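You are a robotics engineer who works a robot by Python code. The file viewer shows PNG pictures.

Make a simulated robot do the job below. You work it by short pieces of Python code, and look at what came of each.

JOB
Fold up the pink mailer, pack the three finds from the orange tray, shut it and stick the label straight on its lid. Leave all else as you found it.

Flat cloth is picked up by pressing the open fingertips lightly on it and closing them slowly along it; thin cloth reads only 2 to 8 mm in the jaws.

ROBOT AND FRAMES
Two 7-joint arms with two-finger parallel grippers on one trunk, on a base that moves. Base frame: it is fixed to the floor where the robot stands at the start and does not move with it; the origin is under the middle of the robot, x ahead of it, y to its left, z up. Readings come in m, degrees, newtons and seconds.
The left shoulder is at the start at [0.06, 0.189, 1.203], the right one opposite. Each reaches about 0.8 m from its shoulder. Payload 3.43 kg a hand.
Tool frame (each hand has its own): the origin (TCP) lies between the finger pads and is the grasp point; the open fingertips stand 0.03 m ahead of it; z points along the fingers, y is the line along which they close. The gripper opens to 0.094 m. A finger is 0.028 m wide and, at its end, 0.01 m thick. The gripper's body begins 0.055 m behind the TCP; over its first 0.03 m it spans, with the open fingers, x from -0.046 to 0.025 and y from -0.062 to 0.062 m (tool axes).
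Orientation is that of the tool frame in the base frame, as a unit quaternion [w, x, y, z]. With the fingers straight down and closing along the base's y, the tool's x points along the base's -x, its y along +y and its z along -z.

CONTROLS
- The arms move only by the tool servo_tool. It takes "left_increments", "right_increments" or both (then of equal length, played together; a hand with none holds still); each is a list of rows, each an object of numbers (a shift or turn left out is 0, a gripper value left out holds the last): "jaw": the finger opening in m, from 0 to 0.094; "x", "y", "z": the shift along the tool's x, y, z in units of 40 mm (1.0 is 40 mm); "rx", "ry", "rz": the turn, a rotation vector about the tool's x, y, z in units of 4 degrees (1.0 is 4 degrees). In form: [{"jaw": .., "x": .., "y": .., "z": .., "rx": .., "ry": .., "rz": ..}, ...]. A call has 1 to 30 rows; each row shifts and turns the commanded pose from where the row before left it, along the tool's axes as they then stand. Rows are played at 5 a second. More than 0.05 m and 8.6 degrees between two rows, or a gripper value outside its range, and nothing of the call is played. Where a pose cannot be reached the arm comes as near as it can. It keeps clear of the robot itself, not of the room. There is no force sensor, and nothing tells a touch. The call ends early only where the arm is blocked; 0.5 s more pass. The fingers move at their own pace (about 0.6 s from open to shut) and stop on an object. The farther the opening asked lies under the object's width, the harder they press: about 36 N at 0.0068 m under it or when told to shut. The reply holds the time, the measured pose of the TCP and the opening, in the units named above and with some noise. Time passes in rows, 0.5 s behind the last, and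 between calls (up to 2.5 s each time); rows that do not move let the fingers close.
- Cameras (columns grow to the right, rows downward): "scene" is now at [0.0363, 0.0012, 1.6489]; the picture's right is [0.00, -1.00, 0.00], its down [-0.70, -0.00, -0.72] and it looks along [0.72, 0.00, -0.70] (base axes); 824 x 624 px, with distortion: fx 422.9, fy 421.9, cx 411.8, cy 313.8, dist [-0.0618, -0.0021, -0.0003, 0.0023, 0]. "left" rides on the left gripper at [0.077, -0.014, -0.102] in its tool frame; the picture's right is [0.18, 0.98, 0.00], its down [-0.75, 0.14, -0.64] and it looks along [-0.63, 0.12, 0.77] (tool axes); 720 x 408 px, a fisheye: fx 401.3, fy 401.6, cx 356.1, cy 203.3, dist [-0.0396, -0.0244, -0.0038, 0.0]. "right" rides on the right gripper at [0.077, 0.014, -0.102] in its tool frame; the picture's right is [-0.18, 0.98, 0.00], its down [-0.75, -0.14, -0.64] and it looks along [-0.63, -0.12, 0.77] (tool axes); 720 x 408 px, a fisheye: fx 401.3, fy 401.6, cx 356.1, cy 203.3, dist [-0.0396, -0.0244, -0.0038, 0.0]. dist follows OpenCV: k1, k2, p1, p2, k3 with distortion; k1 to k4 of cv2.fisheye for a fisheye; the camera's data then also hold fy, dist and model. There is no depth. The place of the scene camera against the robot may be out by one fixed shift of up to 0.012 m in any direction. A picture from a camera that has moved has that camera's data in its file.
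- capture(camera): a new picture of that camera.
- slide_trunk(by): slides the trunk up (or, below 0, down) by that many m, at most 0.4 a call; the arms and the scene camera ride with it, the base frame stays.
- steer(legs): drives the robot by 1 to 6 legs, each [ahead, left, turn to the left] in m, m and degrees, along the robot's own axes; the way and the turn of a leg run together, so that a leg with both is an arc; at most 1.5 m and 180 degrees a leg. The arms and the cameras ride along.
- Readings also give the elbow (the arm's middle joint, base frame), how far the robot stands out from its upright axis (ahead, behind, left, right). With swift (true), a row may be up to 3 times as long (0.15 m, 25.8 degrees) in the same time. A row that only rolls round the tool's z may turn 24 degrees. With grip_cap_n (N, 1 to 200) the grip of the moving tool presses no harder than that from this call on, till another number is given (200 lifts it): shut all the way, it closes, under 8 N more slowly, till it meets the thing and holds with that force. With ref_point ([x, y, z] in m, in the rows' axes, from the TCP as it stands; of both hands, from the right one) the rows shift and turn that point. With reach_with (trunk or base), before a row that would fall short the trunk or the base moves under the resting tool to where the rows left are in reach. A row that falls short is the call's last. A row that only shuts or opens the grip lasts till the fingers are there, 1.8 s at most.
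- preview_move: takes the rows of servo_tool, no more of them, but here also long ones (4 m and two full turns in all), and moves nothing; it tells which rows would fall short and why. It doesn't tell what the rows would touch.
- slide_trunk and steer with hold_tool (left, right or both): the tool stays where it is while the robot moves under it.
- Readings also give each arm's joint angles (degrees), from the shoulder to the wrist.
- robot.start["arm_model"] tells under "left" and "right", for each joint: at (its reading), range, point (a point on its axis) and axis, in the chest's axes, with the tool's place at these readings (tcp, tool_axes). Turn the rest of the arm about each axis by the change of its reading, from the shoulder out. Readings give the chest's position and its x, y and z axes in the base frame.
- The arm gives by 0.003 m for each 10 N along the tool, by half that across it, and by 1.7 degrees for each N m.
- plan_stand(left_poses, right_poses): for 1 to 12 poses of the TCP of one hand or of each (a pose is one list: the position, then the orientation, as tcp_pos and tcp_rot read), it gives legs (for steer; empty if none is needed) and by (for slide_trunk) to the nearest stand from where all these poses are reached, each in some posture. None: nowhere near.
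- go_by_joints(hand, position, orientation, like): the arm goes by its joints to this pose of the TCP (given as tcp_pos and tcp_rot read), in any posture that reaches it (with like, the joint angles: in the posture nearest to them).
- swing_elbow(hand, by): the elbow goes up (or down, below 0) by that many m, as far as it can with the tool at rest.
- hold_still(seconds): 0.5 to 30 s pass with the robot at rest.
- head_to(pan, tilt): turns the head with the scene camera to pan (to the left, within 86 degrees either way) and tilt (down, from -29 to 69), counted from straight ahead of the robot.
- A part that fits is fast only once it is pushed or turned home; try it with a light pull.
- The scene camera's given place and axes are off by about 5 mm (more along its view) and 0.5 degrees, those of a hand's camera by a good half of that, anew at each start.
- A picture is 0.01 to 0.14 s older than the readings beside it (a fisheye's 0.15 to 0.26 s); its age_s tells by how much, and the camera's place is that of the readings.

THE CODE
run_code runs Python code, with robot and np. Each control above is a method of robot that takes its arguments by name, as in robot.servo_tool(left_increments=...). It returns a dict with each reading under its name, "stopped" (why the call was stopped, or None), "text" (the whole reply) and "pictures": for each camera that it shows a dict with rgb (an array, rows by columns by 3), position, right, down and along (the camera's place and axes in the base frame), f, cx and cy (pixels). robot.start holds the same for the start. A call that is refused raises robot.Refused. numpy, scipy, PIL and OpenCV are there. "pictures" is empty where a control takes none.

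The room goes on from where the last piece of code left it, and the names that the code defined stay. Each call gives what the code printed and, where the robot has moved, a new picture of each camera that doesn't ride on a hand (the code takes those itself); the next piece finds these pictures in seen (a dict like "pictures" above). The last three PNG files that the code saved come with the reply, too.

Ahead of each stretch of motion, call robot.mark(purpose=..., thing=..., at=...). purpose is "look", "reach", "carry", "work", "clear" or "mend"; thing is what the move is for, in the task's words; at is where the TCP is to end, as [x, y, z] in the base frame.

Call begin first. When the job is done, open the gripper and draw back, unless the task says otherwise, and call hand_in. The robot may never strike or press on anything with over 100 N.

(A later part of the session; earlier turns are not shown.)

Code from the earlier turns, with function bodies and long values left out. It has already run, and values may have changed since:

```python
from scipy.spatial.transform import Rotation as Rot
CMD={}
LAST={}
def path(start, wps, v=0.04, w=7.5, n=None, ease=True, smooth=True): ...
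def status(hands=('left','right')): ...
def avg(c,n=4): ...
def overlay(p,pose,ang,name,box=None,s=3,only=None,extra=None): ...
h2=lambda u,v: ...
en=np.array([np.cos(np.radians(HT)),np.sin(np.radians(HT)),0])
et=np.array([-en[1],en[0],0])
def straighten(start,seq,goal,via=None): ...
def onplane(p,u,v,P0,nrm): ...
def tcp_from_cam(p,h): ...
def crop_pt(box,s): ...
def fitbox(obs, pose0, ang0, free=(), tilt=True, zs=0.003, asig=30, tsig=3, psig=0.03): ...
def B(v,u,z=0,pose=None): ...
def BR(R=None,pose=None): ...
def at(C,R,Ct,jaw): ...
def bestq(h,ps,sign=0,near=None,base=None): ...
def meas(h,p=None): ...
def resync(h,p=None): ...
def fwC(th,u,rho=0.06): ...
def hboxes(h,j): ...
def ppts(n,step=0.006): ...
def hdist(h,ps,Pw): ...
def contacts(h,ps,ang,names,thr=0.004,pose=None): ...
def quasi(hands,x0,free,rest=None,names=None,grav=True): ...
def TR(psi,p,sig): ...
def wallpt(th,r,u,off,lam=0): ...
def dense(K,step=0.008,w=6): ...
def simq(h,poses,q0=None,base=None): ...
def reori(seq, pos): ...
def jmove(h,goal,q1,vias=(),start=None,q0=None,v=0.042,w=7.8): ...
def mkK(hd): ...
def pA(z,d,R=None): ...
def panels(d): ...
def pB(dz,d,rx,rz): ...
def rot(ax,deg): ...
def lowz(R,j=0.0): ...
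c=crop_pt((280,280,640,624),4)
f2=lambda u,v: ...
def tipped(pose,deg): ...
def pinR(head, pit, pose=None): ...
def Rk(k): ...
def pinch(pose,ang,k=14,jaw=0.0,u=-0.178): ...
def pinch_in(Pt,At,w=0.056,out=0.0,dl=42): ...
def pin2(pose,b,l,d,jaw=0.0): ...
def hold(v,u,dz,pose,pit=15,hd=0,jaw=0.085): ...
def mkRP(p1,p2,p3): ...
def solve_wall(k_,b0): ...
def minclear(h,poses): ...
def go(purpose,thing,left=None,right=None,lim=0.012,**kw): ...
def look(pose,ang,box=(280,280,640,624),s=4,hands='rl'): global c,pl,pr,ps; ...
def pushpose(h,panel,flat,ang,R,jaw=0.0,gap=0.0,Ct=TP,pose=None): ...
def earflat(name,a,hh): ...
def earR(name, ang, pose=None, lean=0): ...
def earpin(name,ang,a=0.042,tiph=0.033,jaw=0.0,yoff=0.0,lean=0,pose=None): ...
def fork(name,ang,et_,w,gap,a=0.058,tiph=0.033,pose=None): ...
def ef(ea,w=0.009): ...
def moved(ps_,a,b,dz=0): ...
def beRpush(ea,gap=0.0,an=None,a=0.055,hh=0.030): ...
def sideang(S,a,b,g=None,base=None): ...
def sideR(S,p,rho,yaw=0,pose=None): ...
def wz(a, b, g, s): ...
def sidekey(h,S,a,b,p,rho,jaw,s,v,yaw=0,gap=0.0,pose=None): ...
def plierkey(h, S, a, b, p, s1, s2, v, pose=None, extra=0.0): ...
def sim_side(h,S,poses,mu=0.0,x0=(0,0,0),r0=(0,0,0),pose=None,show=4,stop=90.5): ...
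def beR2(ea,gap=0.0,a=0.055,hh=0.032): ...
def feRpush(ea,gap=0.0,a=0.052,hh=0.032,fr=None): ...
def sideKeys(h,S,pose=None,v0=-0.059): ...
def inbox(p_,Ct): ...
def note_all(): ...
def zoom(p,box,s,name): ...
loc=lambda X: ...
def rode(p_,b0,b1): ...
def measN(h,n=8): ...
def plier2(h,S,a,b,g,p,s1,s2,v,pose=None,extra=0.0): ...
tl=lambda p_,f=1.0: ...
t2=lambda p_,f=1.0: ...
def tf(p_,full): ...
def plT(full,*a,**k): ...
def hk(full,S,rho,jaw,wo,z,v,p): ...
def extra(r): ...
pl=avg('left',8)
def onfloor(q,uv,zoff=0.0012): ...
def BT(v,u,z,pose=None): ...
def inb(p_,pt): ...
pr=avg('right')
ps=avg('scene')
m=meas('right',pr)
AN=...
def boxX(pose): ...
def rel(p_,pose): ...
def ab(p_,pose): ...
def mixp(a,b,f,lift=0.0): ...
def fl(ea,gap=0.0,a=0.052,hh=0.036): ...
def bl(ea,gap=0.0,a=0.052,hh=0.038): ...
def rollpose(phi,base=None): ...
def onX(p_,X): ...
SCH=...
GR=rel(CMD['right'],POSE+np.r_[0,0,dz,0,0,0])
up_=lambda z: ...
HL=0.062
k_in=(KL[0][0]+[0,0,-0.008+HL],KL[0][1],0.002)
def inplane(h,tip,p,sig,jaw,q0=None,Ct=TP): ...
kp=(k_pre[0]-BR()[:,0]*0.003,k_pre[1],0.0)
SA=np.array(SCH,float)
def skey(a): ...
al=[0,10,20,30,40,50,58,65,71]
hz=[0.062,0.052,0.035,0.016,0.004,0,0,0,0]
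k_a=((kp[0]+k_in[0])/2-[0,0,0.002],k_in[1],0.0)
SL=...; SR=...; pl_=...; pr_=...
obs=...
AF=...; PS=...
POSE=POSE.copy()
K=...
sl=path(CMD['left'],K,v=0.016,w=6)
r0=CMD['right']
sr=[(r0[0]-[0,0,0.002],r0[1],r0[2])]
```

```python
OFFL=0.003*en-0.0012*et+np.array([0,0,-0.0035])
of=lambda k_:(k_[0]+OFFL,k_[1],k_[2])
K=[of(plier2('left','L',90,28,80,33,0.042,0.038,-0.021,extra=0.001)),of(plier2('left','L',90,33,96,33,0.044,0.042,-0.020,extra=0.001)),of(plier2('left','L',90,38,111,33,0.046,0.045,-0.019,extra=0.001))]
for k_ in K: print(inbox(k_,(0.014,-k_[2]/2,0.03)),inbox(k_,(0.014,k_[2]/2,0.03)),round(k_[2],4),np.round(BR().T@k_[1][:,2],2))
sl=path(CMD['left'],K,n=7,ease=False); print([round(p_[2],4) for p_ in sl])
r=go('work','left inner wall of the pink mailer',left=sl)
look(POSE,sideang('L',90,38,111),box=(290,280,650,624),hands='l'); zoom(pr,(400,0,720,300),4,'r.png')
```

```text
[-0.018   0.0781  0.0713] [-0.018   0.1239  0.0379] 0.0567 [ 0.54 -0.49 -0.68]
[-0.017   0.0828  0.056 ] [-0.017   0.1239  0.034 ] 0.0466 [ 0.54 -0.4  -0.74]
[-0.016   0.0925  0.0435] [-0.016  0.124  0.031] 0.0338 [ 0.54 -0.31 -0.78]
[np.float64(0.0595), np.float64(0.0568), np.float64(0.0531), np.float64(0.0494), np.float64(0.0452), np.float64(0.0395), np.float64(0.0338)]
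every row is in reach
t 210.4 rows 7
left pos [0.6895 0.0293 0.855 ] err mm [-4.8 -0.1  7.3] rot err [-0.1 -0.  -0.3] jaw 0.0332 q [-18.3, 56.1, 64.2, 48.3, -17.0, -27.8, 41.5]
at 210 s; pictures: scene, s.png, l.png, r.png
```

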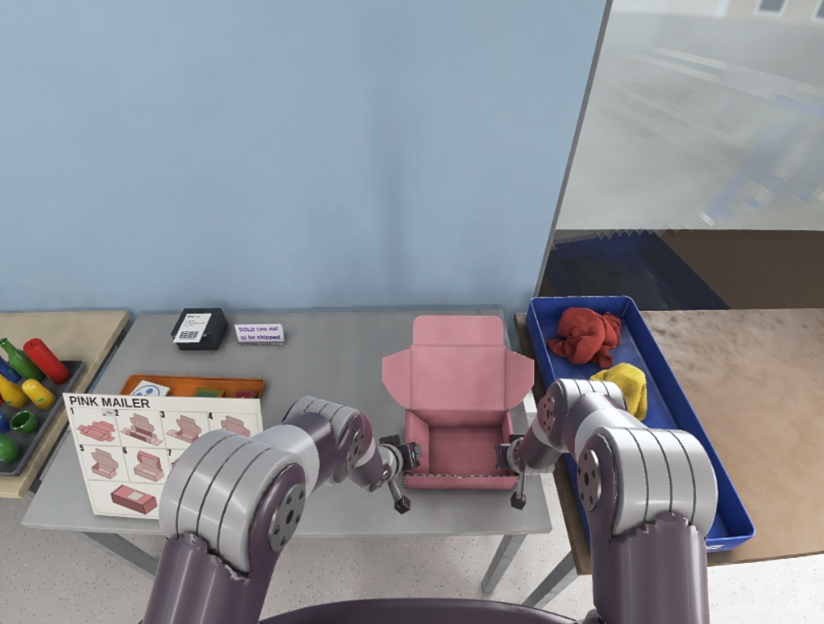

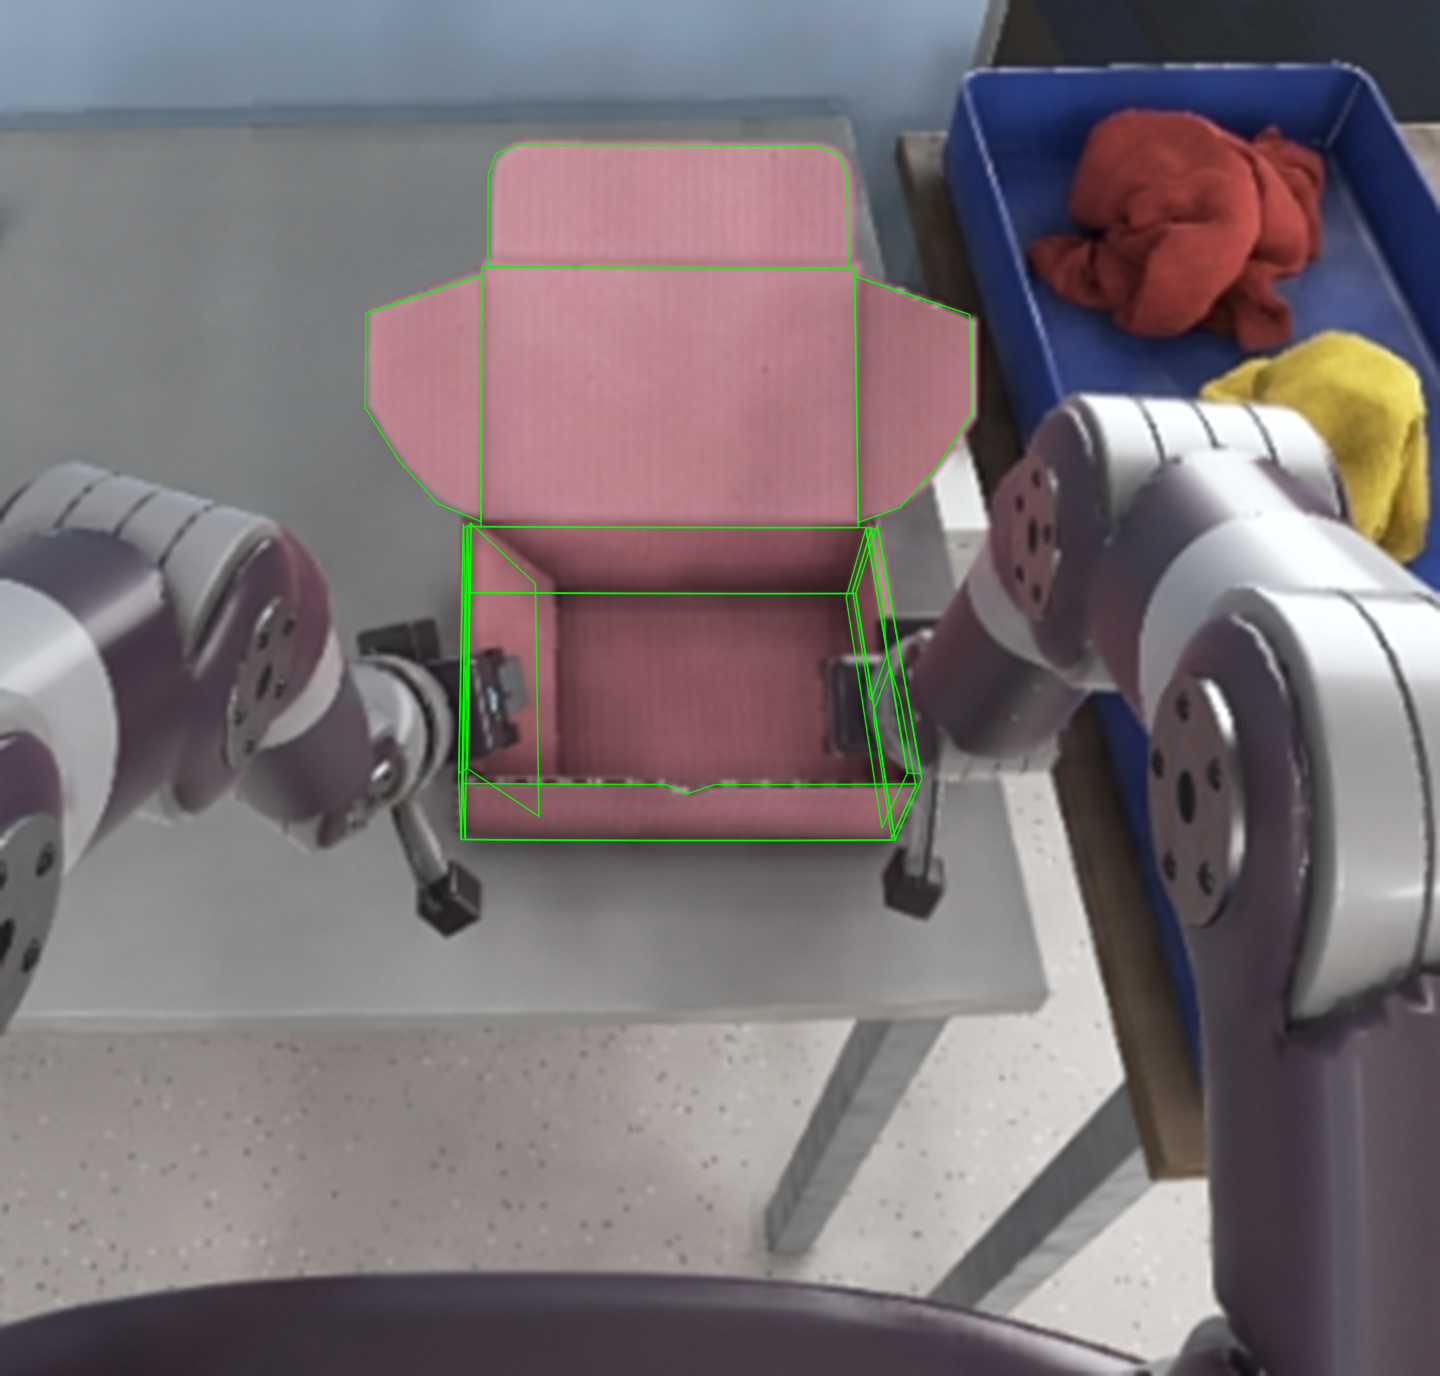

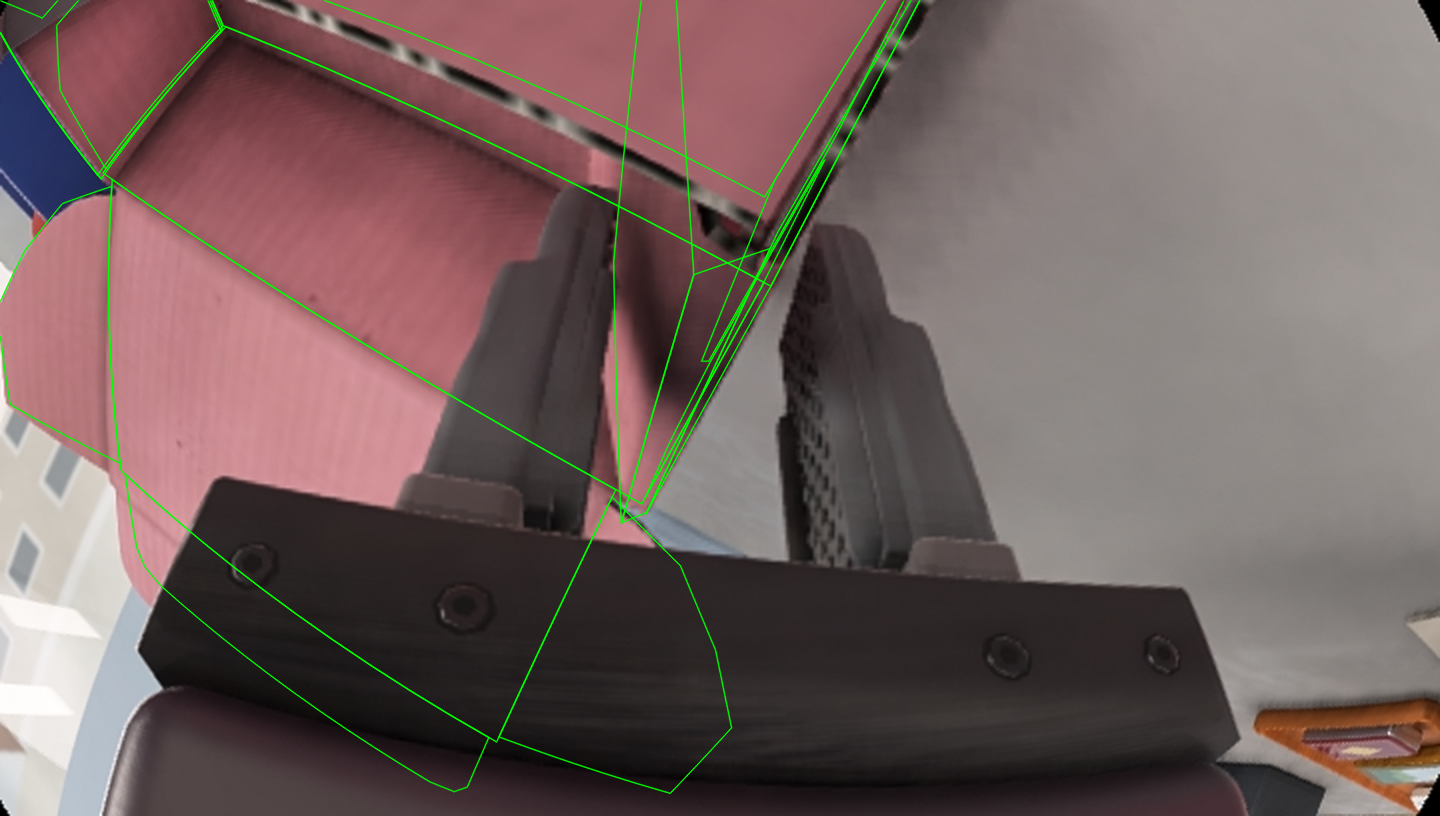

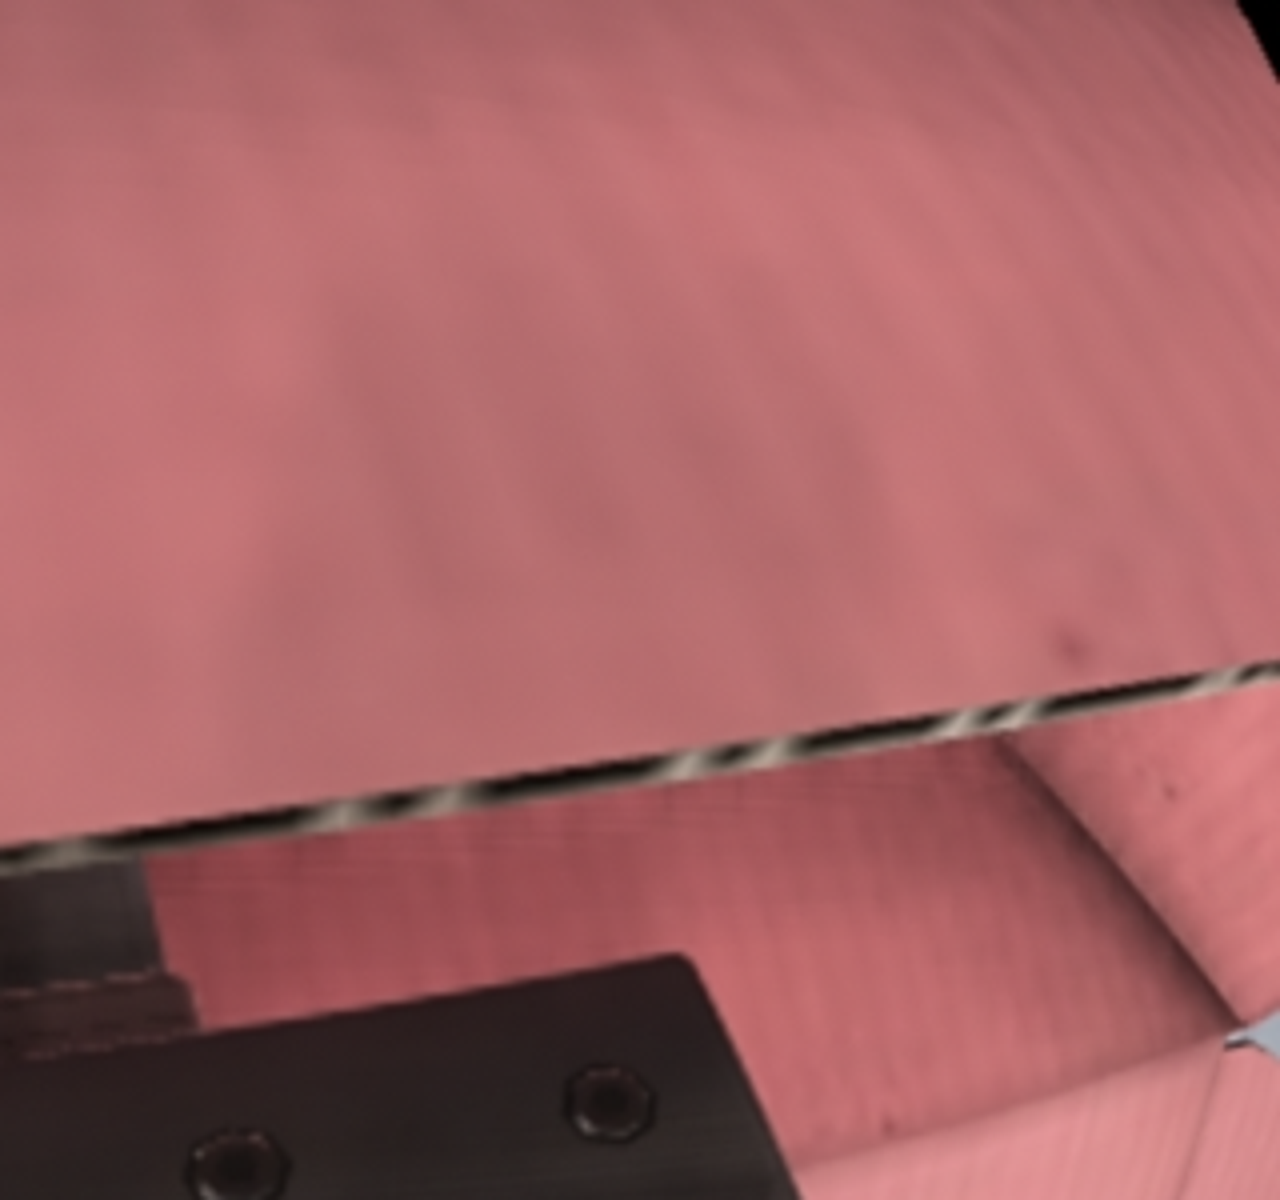

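```python
zoom(pl,(310,60,430,160),10,'a.png')
m=meas('left',pl); m=(m[0],m[1],0.0332)
print('inner tip',inbox(m,(0.014,-0.0166,0.03)),'outer tip',inbox(m,(0.014,0.0166,0.03)),'palm',inbox(m,(0.025,0,-0.055)),'err',np.round(BR().T@(m[0]-CMD['left'][0])*1000,1))
a_=crop_pt((310,60,430,160),10)
```

```text
inner tip [-0.0203  0.094   0.0494] outer tip [-0.0202  0.1249  0.0371] palm [-0.0758  0.1337  0.1039] err [-4.3  1.2  6. ]
at 210 s; pictures: a.png
```

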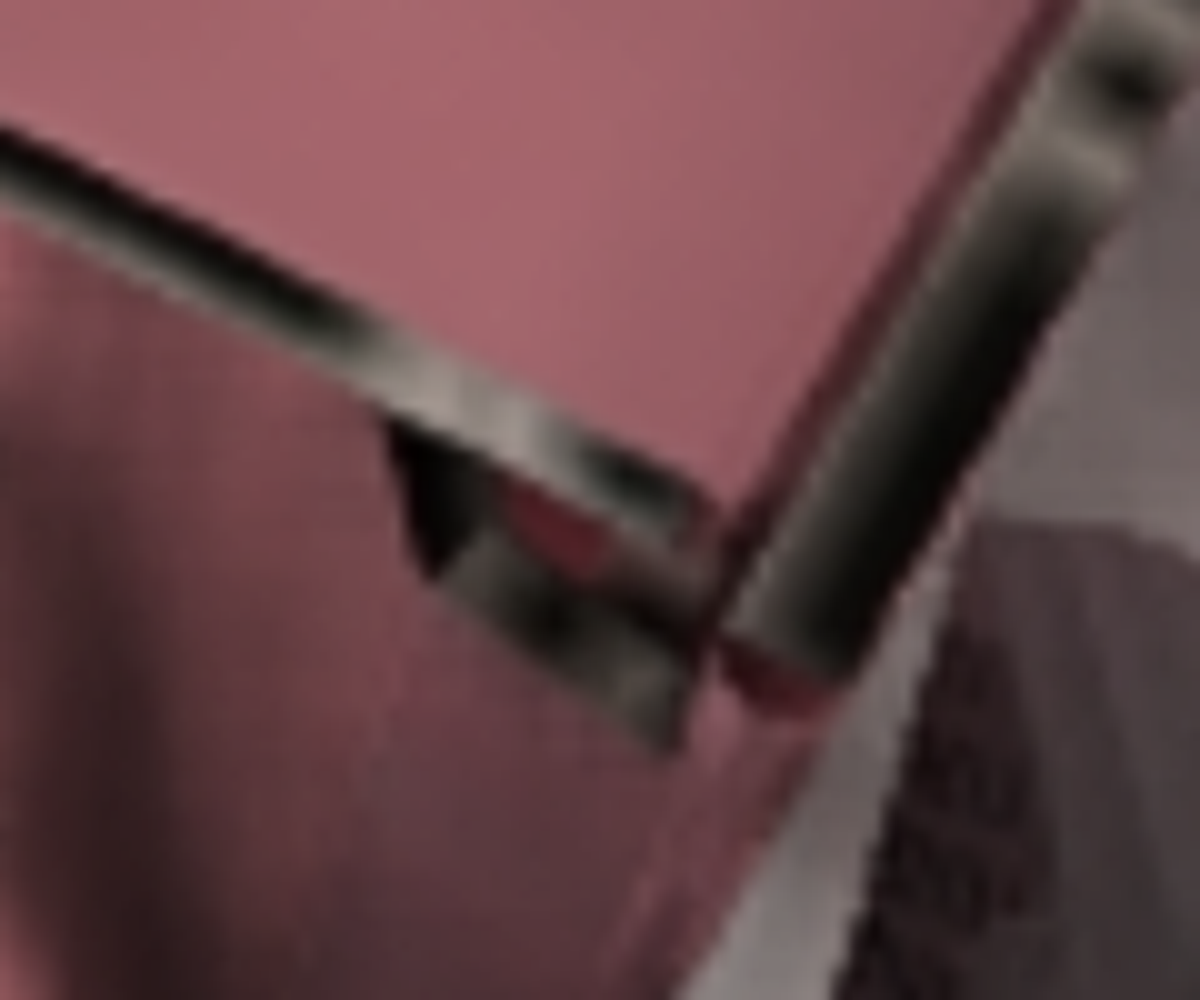

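```python
OFFL=BR()@np.array([0.004,-0.0012,-0.0055])
def hL(rho,jaw,wo,z,v,p): return of(hk(POSE,'L',rho,jaw,wo,z,v,p))
sl=[hL(16.5,0.0295,0.1246,0.031,-0.017,32.5),hL(11.5,0.0255,0.1246,0.028,-0.014,32),hL(6.5,0.0212,0.1249,0.025,-0.011,31.5),hL(2,0.0170,0.1262,0.022,-0.008,31),hL(-1.5,0.0170,0.1302,0.019,-0.006,31)]
for p_ in sl: print(inbox((p_[0]-OFFL,p_[1]),(0.025,0,-0.055)),inbox((p_[0]-OFFL,p_[1]),(0.014,-p_[2]/2,0.03)))
r=go('work','left inner wall of the pink mailer',left=sl); extra(r)
def lookL():
    global pl,ps,pr
    pl=avg('left'); ps=avg('scene'); pr=avg('right'); m=meas('left',pl); j=LAST['left_opening']
    print('inner tip',inbox(m,(0.014,-j/2,0.03)),'outer tip',inbox(m,(0.014,j/2,0.03)),'palm',inbox(m,(0.025,0,-0.055)),'err',np.round(BR().T@(m[0]-CMD['left'][0])*1000,1))
    zoom(pl,(250,100,490,300),6,'l.png'); zoom(ps,(385,395,455,500),12,'s.png')
lookL(); status(['right'])
```

```text
[-0.0719  0.1291  0.0983] [-0.017   0.0963  0.0394]
[-0.0684  0.1253  0.0955] [-0.014   0.0996  0.0331]
[-0.0648  0.1219  0.0925] [-0.011   0.1038  0.0274]
[-0.0612  0.1201  0.0894] [-0.008   0.1092  0.0226]
[-0.0592  0.1199  0.0859] [-0.006   0.1132  0.0186]
every row is in reach
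STOPPED stopped in row 5 (left hand): the arm was blocked; the commanded pose is now the measured one
clock: 212.0
left_tcp_pos: [0.7051, 0.0292, 0.8458]
left_tcp_rot: [0.276, -0.199, 0.94, 0.011]
left_opening: 0.0217
left_joint angles: [-25.3, 61.3, 53.9, 49.1, 28.4, -17.4, -4.3]
left_elbow: [0.4898, 0.0065, 1.2724]
right_tcp_pos: [0.7922, -0.1892, 0.8225]
right_tcp_rot: [0.218, -0.183, 0.958, 0.037]
right_opening: 0.0132
right_joint angles: [5.1, 62.4, 52.5, 55.1, -2.7, -15.7, -0.2]
right_elbow: [0.6336, -0.2455, 1.2699]
left joints allow a turn about the tool's z of: [170.0, -260.0]
trunk travel left (down, up): [-0.867, 0.123]
robot x, y, heading: [0.2429, -0.1844, 24.1]
stands out: [0.535, 0.261, 0.276, 0.273]
chest position: [0.2482, -0.1842, 1.2935]
chest axes: [[0.9136, 0.4066, -0.0013], [-0.4066, 0.9136, 0.0], [0.0012, 0.0005, 1.0]]
head pan, tilt: [0.2, 44.1]
stopped in row 5 (left hand): the arm was blocked; the commanded pose is now the measured one
t 212.0 rows 5
left pos [0.7051 0.0292 0.8458] err mm [-3.3 -5.5 19.6] rot err [-5.8 -3.2 -0.7] jaw 0.0217 q [-25.3, 61.3, 53.9, 49.1, 28.4, -17.4, -4.3]
['clock: 212.0', 'stopped in row 5 (left hand): the arm was blocked; the commanded pose is now the measured one']
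inner tip [-0.0069  0.102   0.0329] outer tip [-0.0066  0.1236  0.0309] palm [-0.0606  0.1194  0.0983] err [-5.1 -3.9 18.5]
right pos [ 0.7922 -0.1892  0.8225] err mm [ 6.5 -2.4 -0.4] rot err [-0.5 -0.2 -2.8] jaw 0.0132 q [5.1, 62.4, 52.5, 55.1, -2.7, -15.7, -0.2]
at 212 s; pictures: scene, l.png, s.png
```

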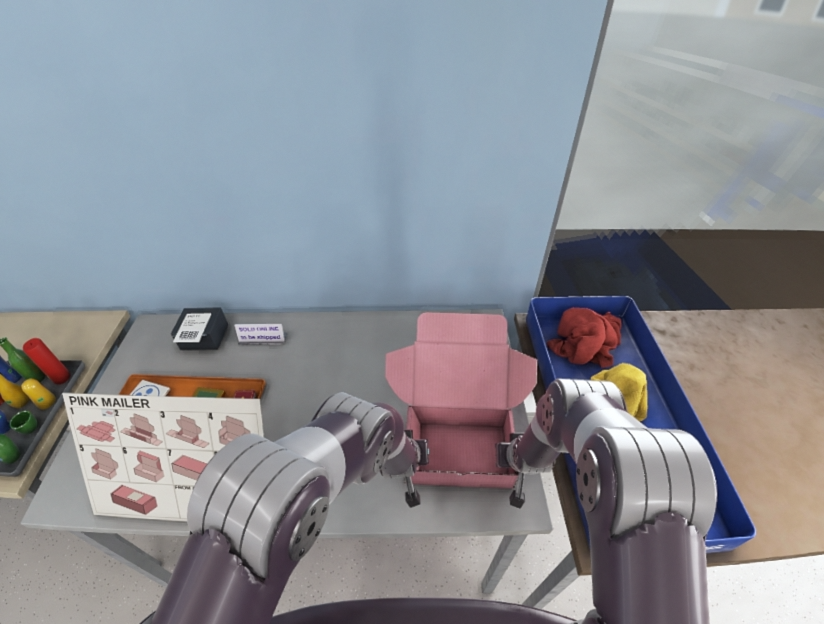

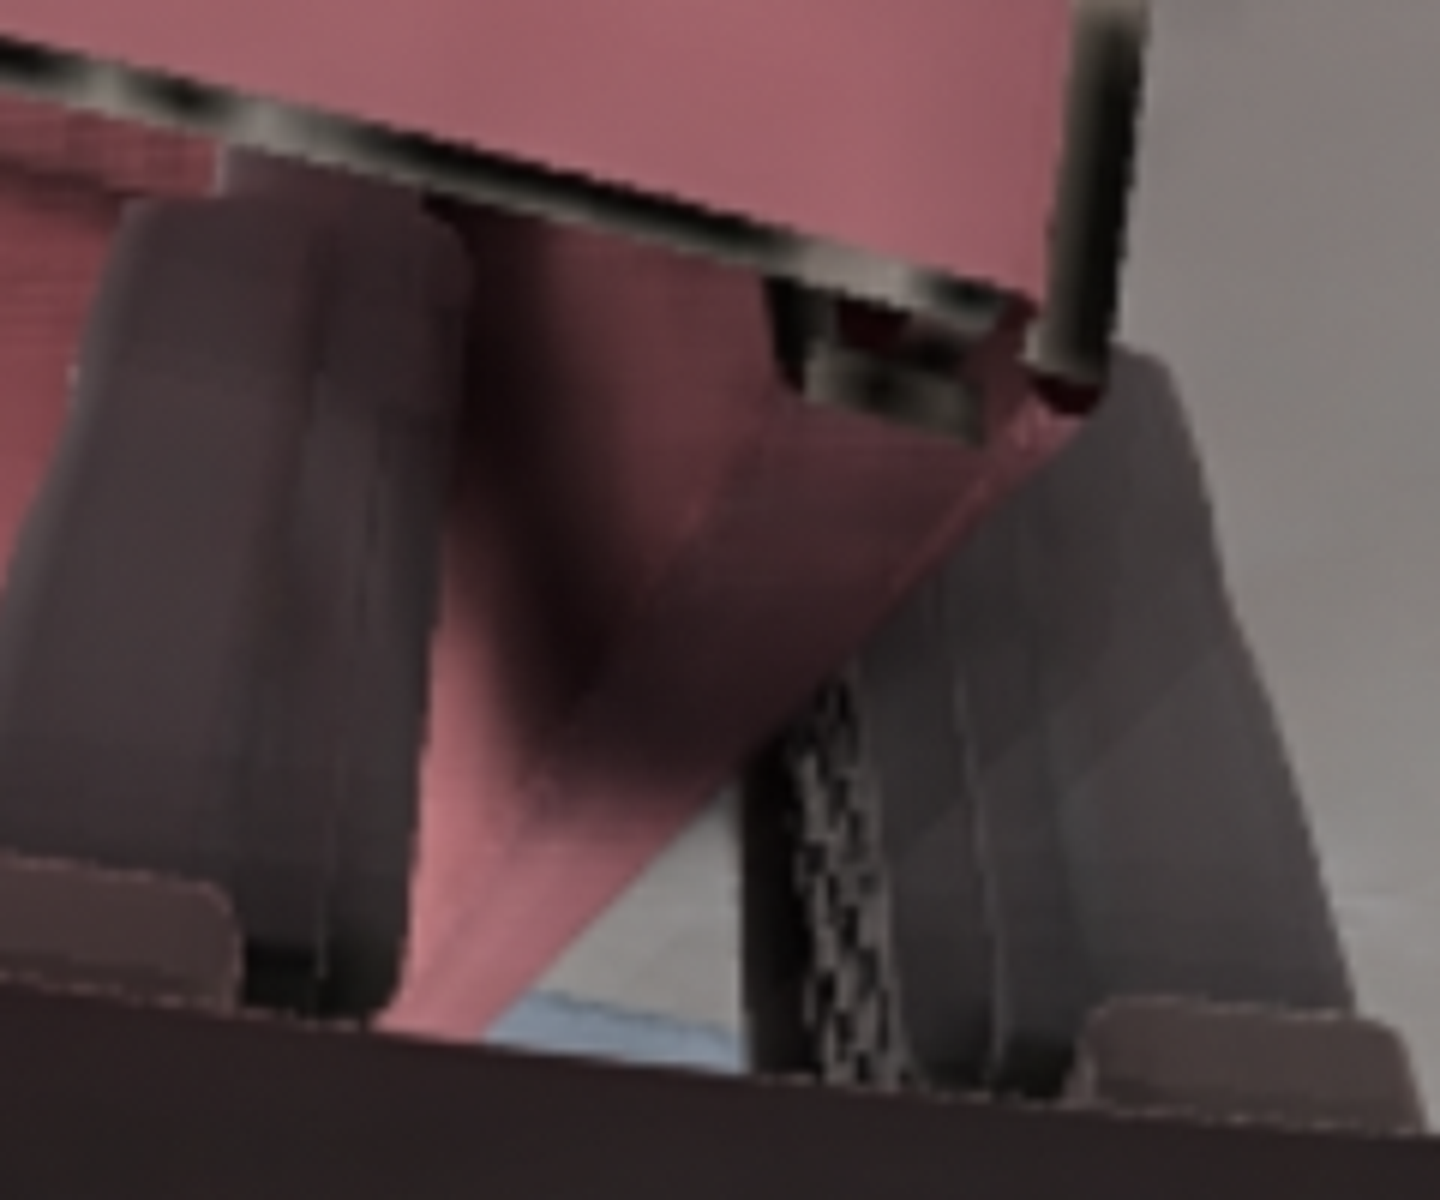

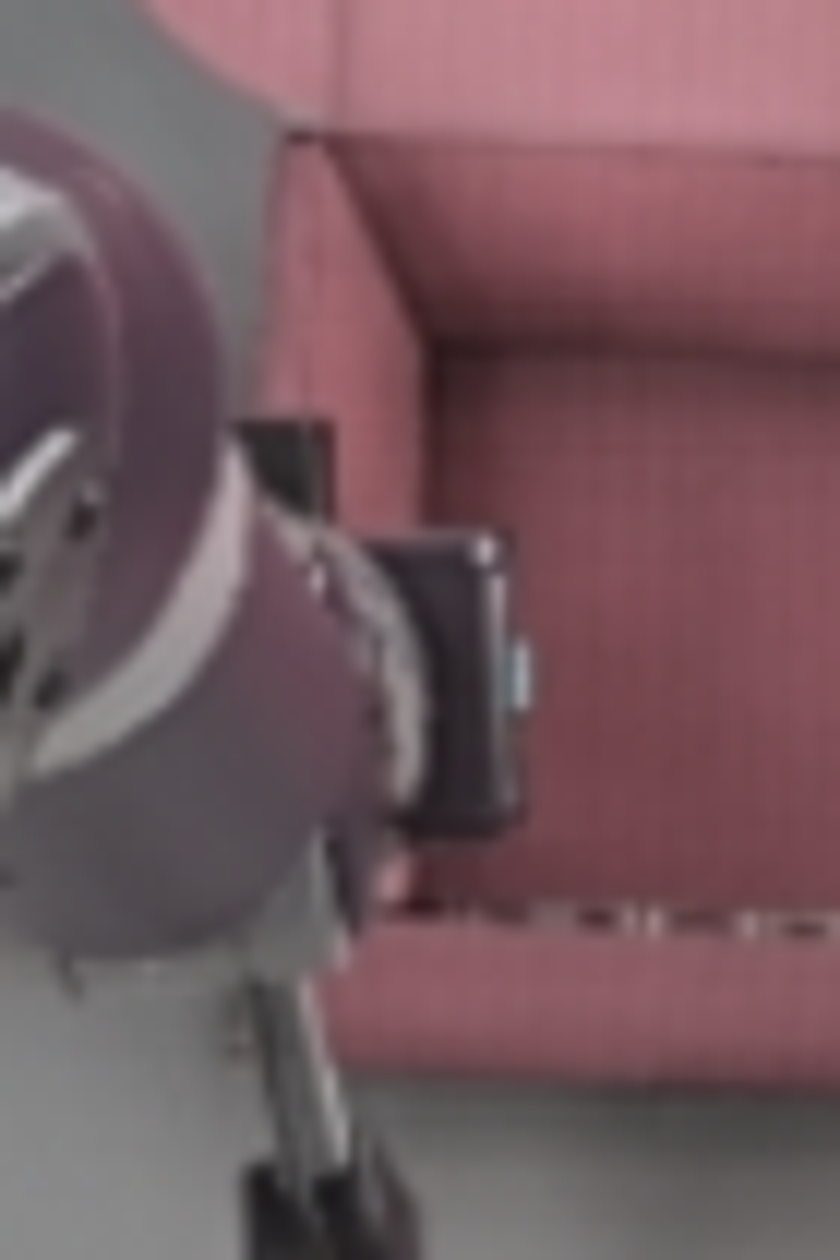

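```python
resync('left',pl); CMD['left'][2]=0.017
OFFL=np.zeros(3)
def hL2(rho,jaw,wtop,z,v,p=31):  # wtop: outer finger plane at the wall's top
    return hL(rho,jaw,wtop-(0.080-z)*np.tan(np.radians(rho)),z,v,p)
c0=CMD['left']
sl=[(c0[0]+BR()@np.array([-0.001,0.001,0]),c0[1],0.0295),hL2(3,0.0295,0.1295,0.026,-0.010),hL2(1,0.0295,0.1280,0.020,-0.008),hL2(0,0.0295,0.1272,0.0165,-0.007)]
for p_ in sl: print(inbox(p_,(0.025,0,-0.055)),inbox(p_,(0.014,-p_[2]/2,0.03)),inbox(p_,(0.014,p_[2]/2,0.03)))
r=go('mend','left inner wall of the pink mailer',left=sl); extra(r); lookL(); status(['right'])
overlay(pl,POSE,sideang('L',90,95,68),'r.png',None,2)
```

```text
[-0.0617  0.1205  0.0988] [-0.008   0.0991  0.0338] [-0.0077  0.1285  0.0312]
[-0.0632  0.1155  0.0939] [-0.01    0.0972  0.0275] [-0.01    0.1267  0.026 ]
[-0.0612  0.1134  0.0874] [-0.008   0.0975  0.0205] [-0.008  0.127  0.02 ]
[-0.0602  0.1124  0.0837] [-0.007   0.0977  0.0165] [-0.007   0.1272  0.0165]
every row is in reach
t 213.4 rows 4
left pos [0.7045 0.0258 0.8332] err mm [-2.2 -0.3  3.8] rot err [ 0.2  0.5 -0.6] jaw 0.031 q [-27.9, 69.3, 40.9, 55.3, 46.6, -18.9, -21.7]
['clock: 213.4']
inner tip [-0.009   0.0968  0.0201] outer tip [-0.0088  0.1278  0.0203] palm [-0.0616  0.112   0.0878] err [-1.7 -0.4  3.7]
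right pos [ 0.7924 -0.1878  0.823 ] err mm [ 6.7 -1.   0.1] rot err [-0.3 -0.2 -2.3] jaw 0.0133 q [5.1, 62.8, 52.2, 55.0, -4.2, -15.5, 0.9]
at 213 s; pictures: scene, l.png, s.png, r.png
```

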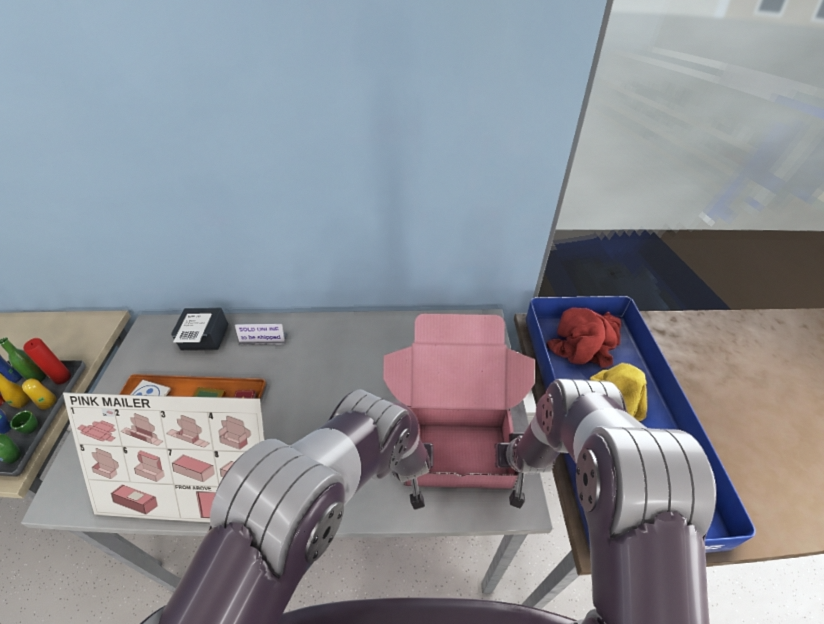

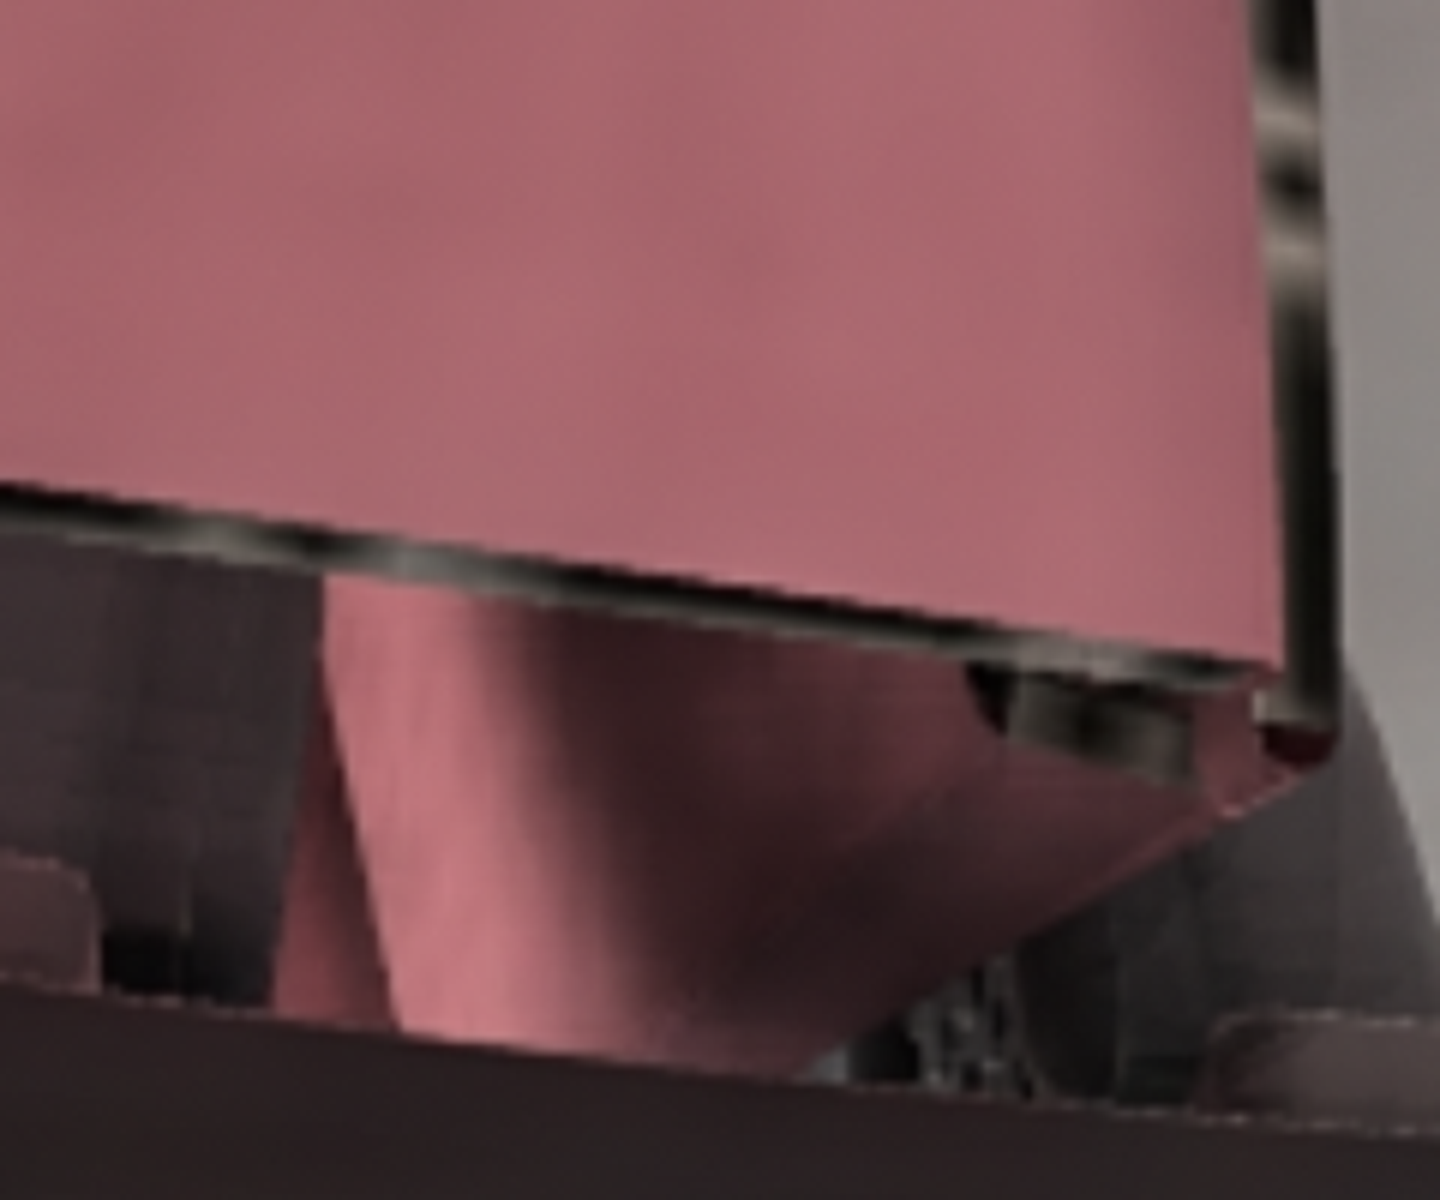

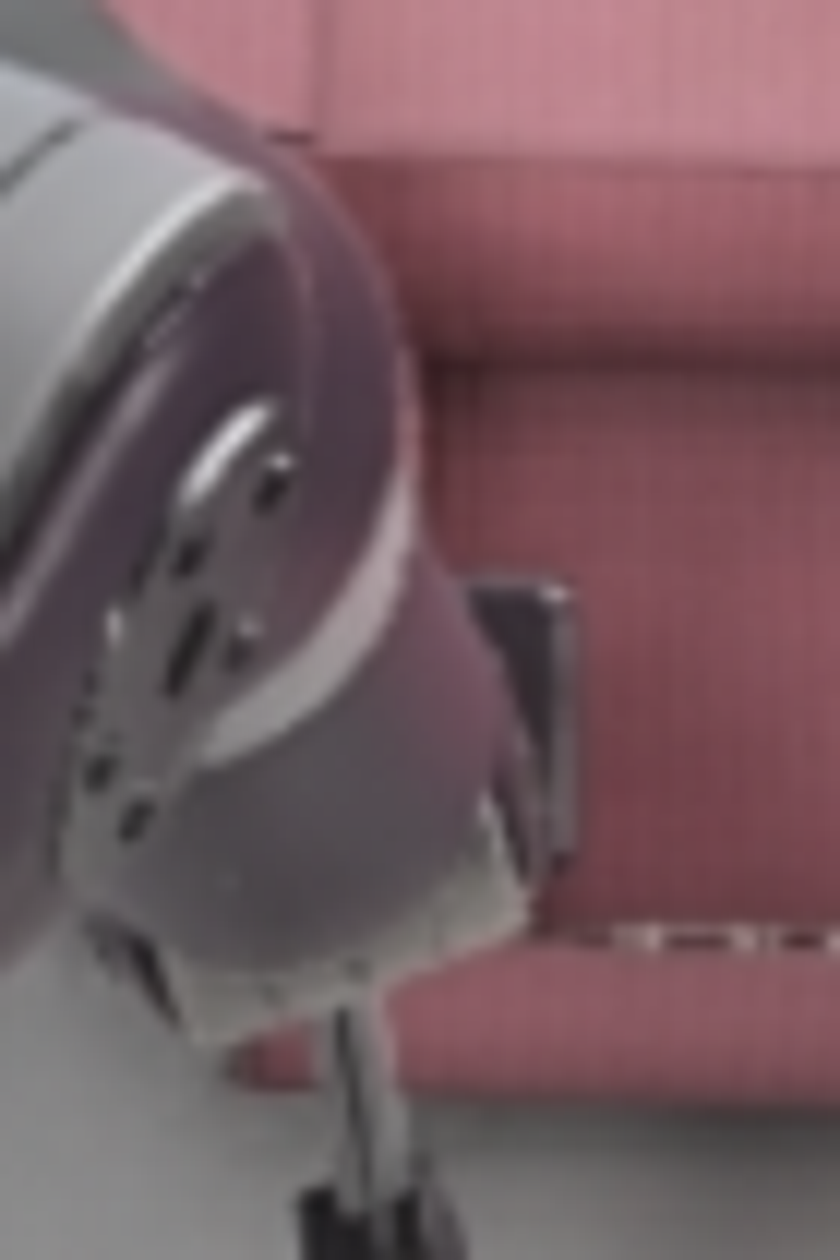

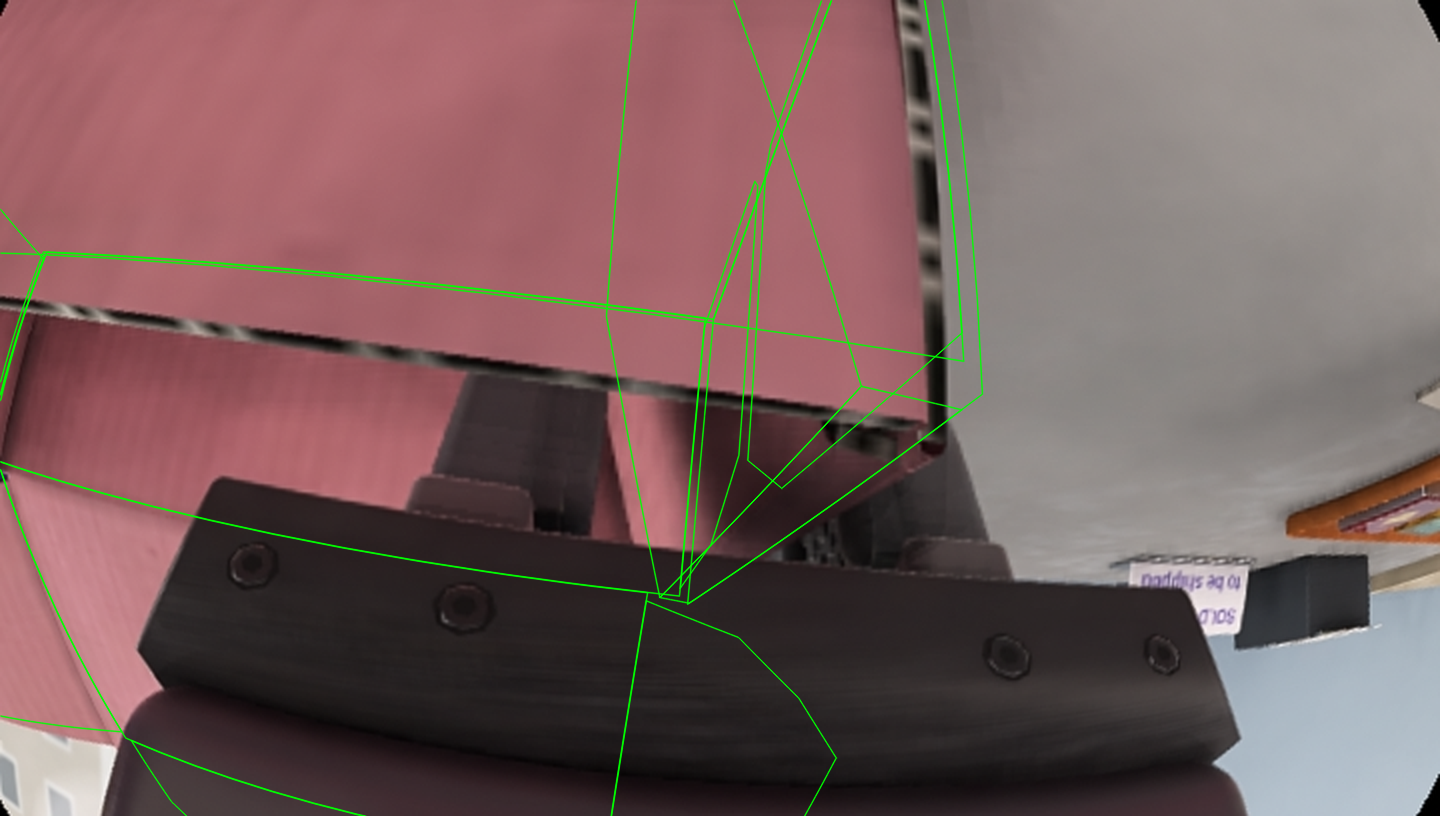

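```python
sl=[hL2(0,0.0295,0.1272,0.0200,-0.010),hL2(-0.5,0.0295,0.1272,0.0230,-0.012),hL2(-1.2,0.026,0.1270,0.0250,-0.013),hL2(-2.4,0.0225,0.1269,0.0265,-0.013),hL2(-3.4,0.0192,0.1268,0.0272,-0.013),hL2(-4.2,0.016,0.1268,0.0272,-0.013)]
for p_ in sl: print(inbox(p_,(0.025,0,-0.055)),inbox(p_,(0.014,-p_[2]/2,0.03)))
r=go('work','left inner wall of the pink mailer',left=sl); extra(r); lookL(); status(['right'])
overlay(pl,POSE,sideang('L',90,85,95),'r.png',None,2)
```

```text
[-0.0632  0.1124  0.0872] [-0.01    0.0977  0.02  ]
[-0.0652  0.1124  0.0901] [-0.012   0.0982  0.0227]
[-0.0662  0.1137  0.0919] [-0.013   0.1022  0.0245]
[-0.0662  0.1151  0.0932] [-0.013   0.1067  0.0256]
[-0.0662  0.1164  0.0937] [-0.013   0.1108  0.0261]
[-0.0662  0.1178  0.0936] [-0.013   0.1147  0.026 ]
every row is in reach
t 214.9 rows 6
left pos [0.7    0.0292 0.8391] err mm [ 1.9 -1.8 -0.4] rot err [-1.2 -0.6 -0.6] jaw 0.0213 q [-28.6, 68.0, 40.0, 58.9, 49.2, -21.2, -24.6]
['clock: 214.9']
inner tip [-0.0117  0.109   0.0259] outer tip [-0.0115  0.1302  0.027 ] palm [-0.0649  0.1165  0.0935] err [ 1.4 -2.4 -0.1]
right pos [ 0.7923 -0.1877  0.823 ] err mm [ 6.6 -0.9  0.1] rot err [ 0.4  0.3 -1.8] jaw 0.0133 q [5.5, 62.5, 52.2, 55.6, -7.8, -15.9, 3.9]
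at 215 s; pictures: scene, l.png, s.png, r.png
```

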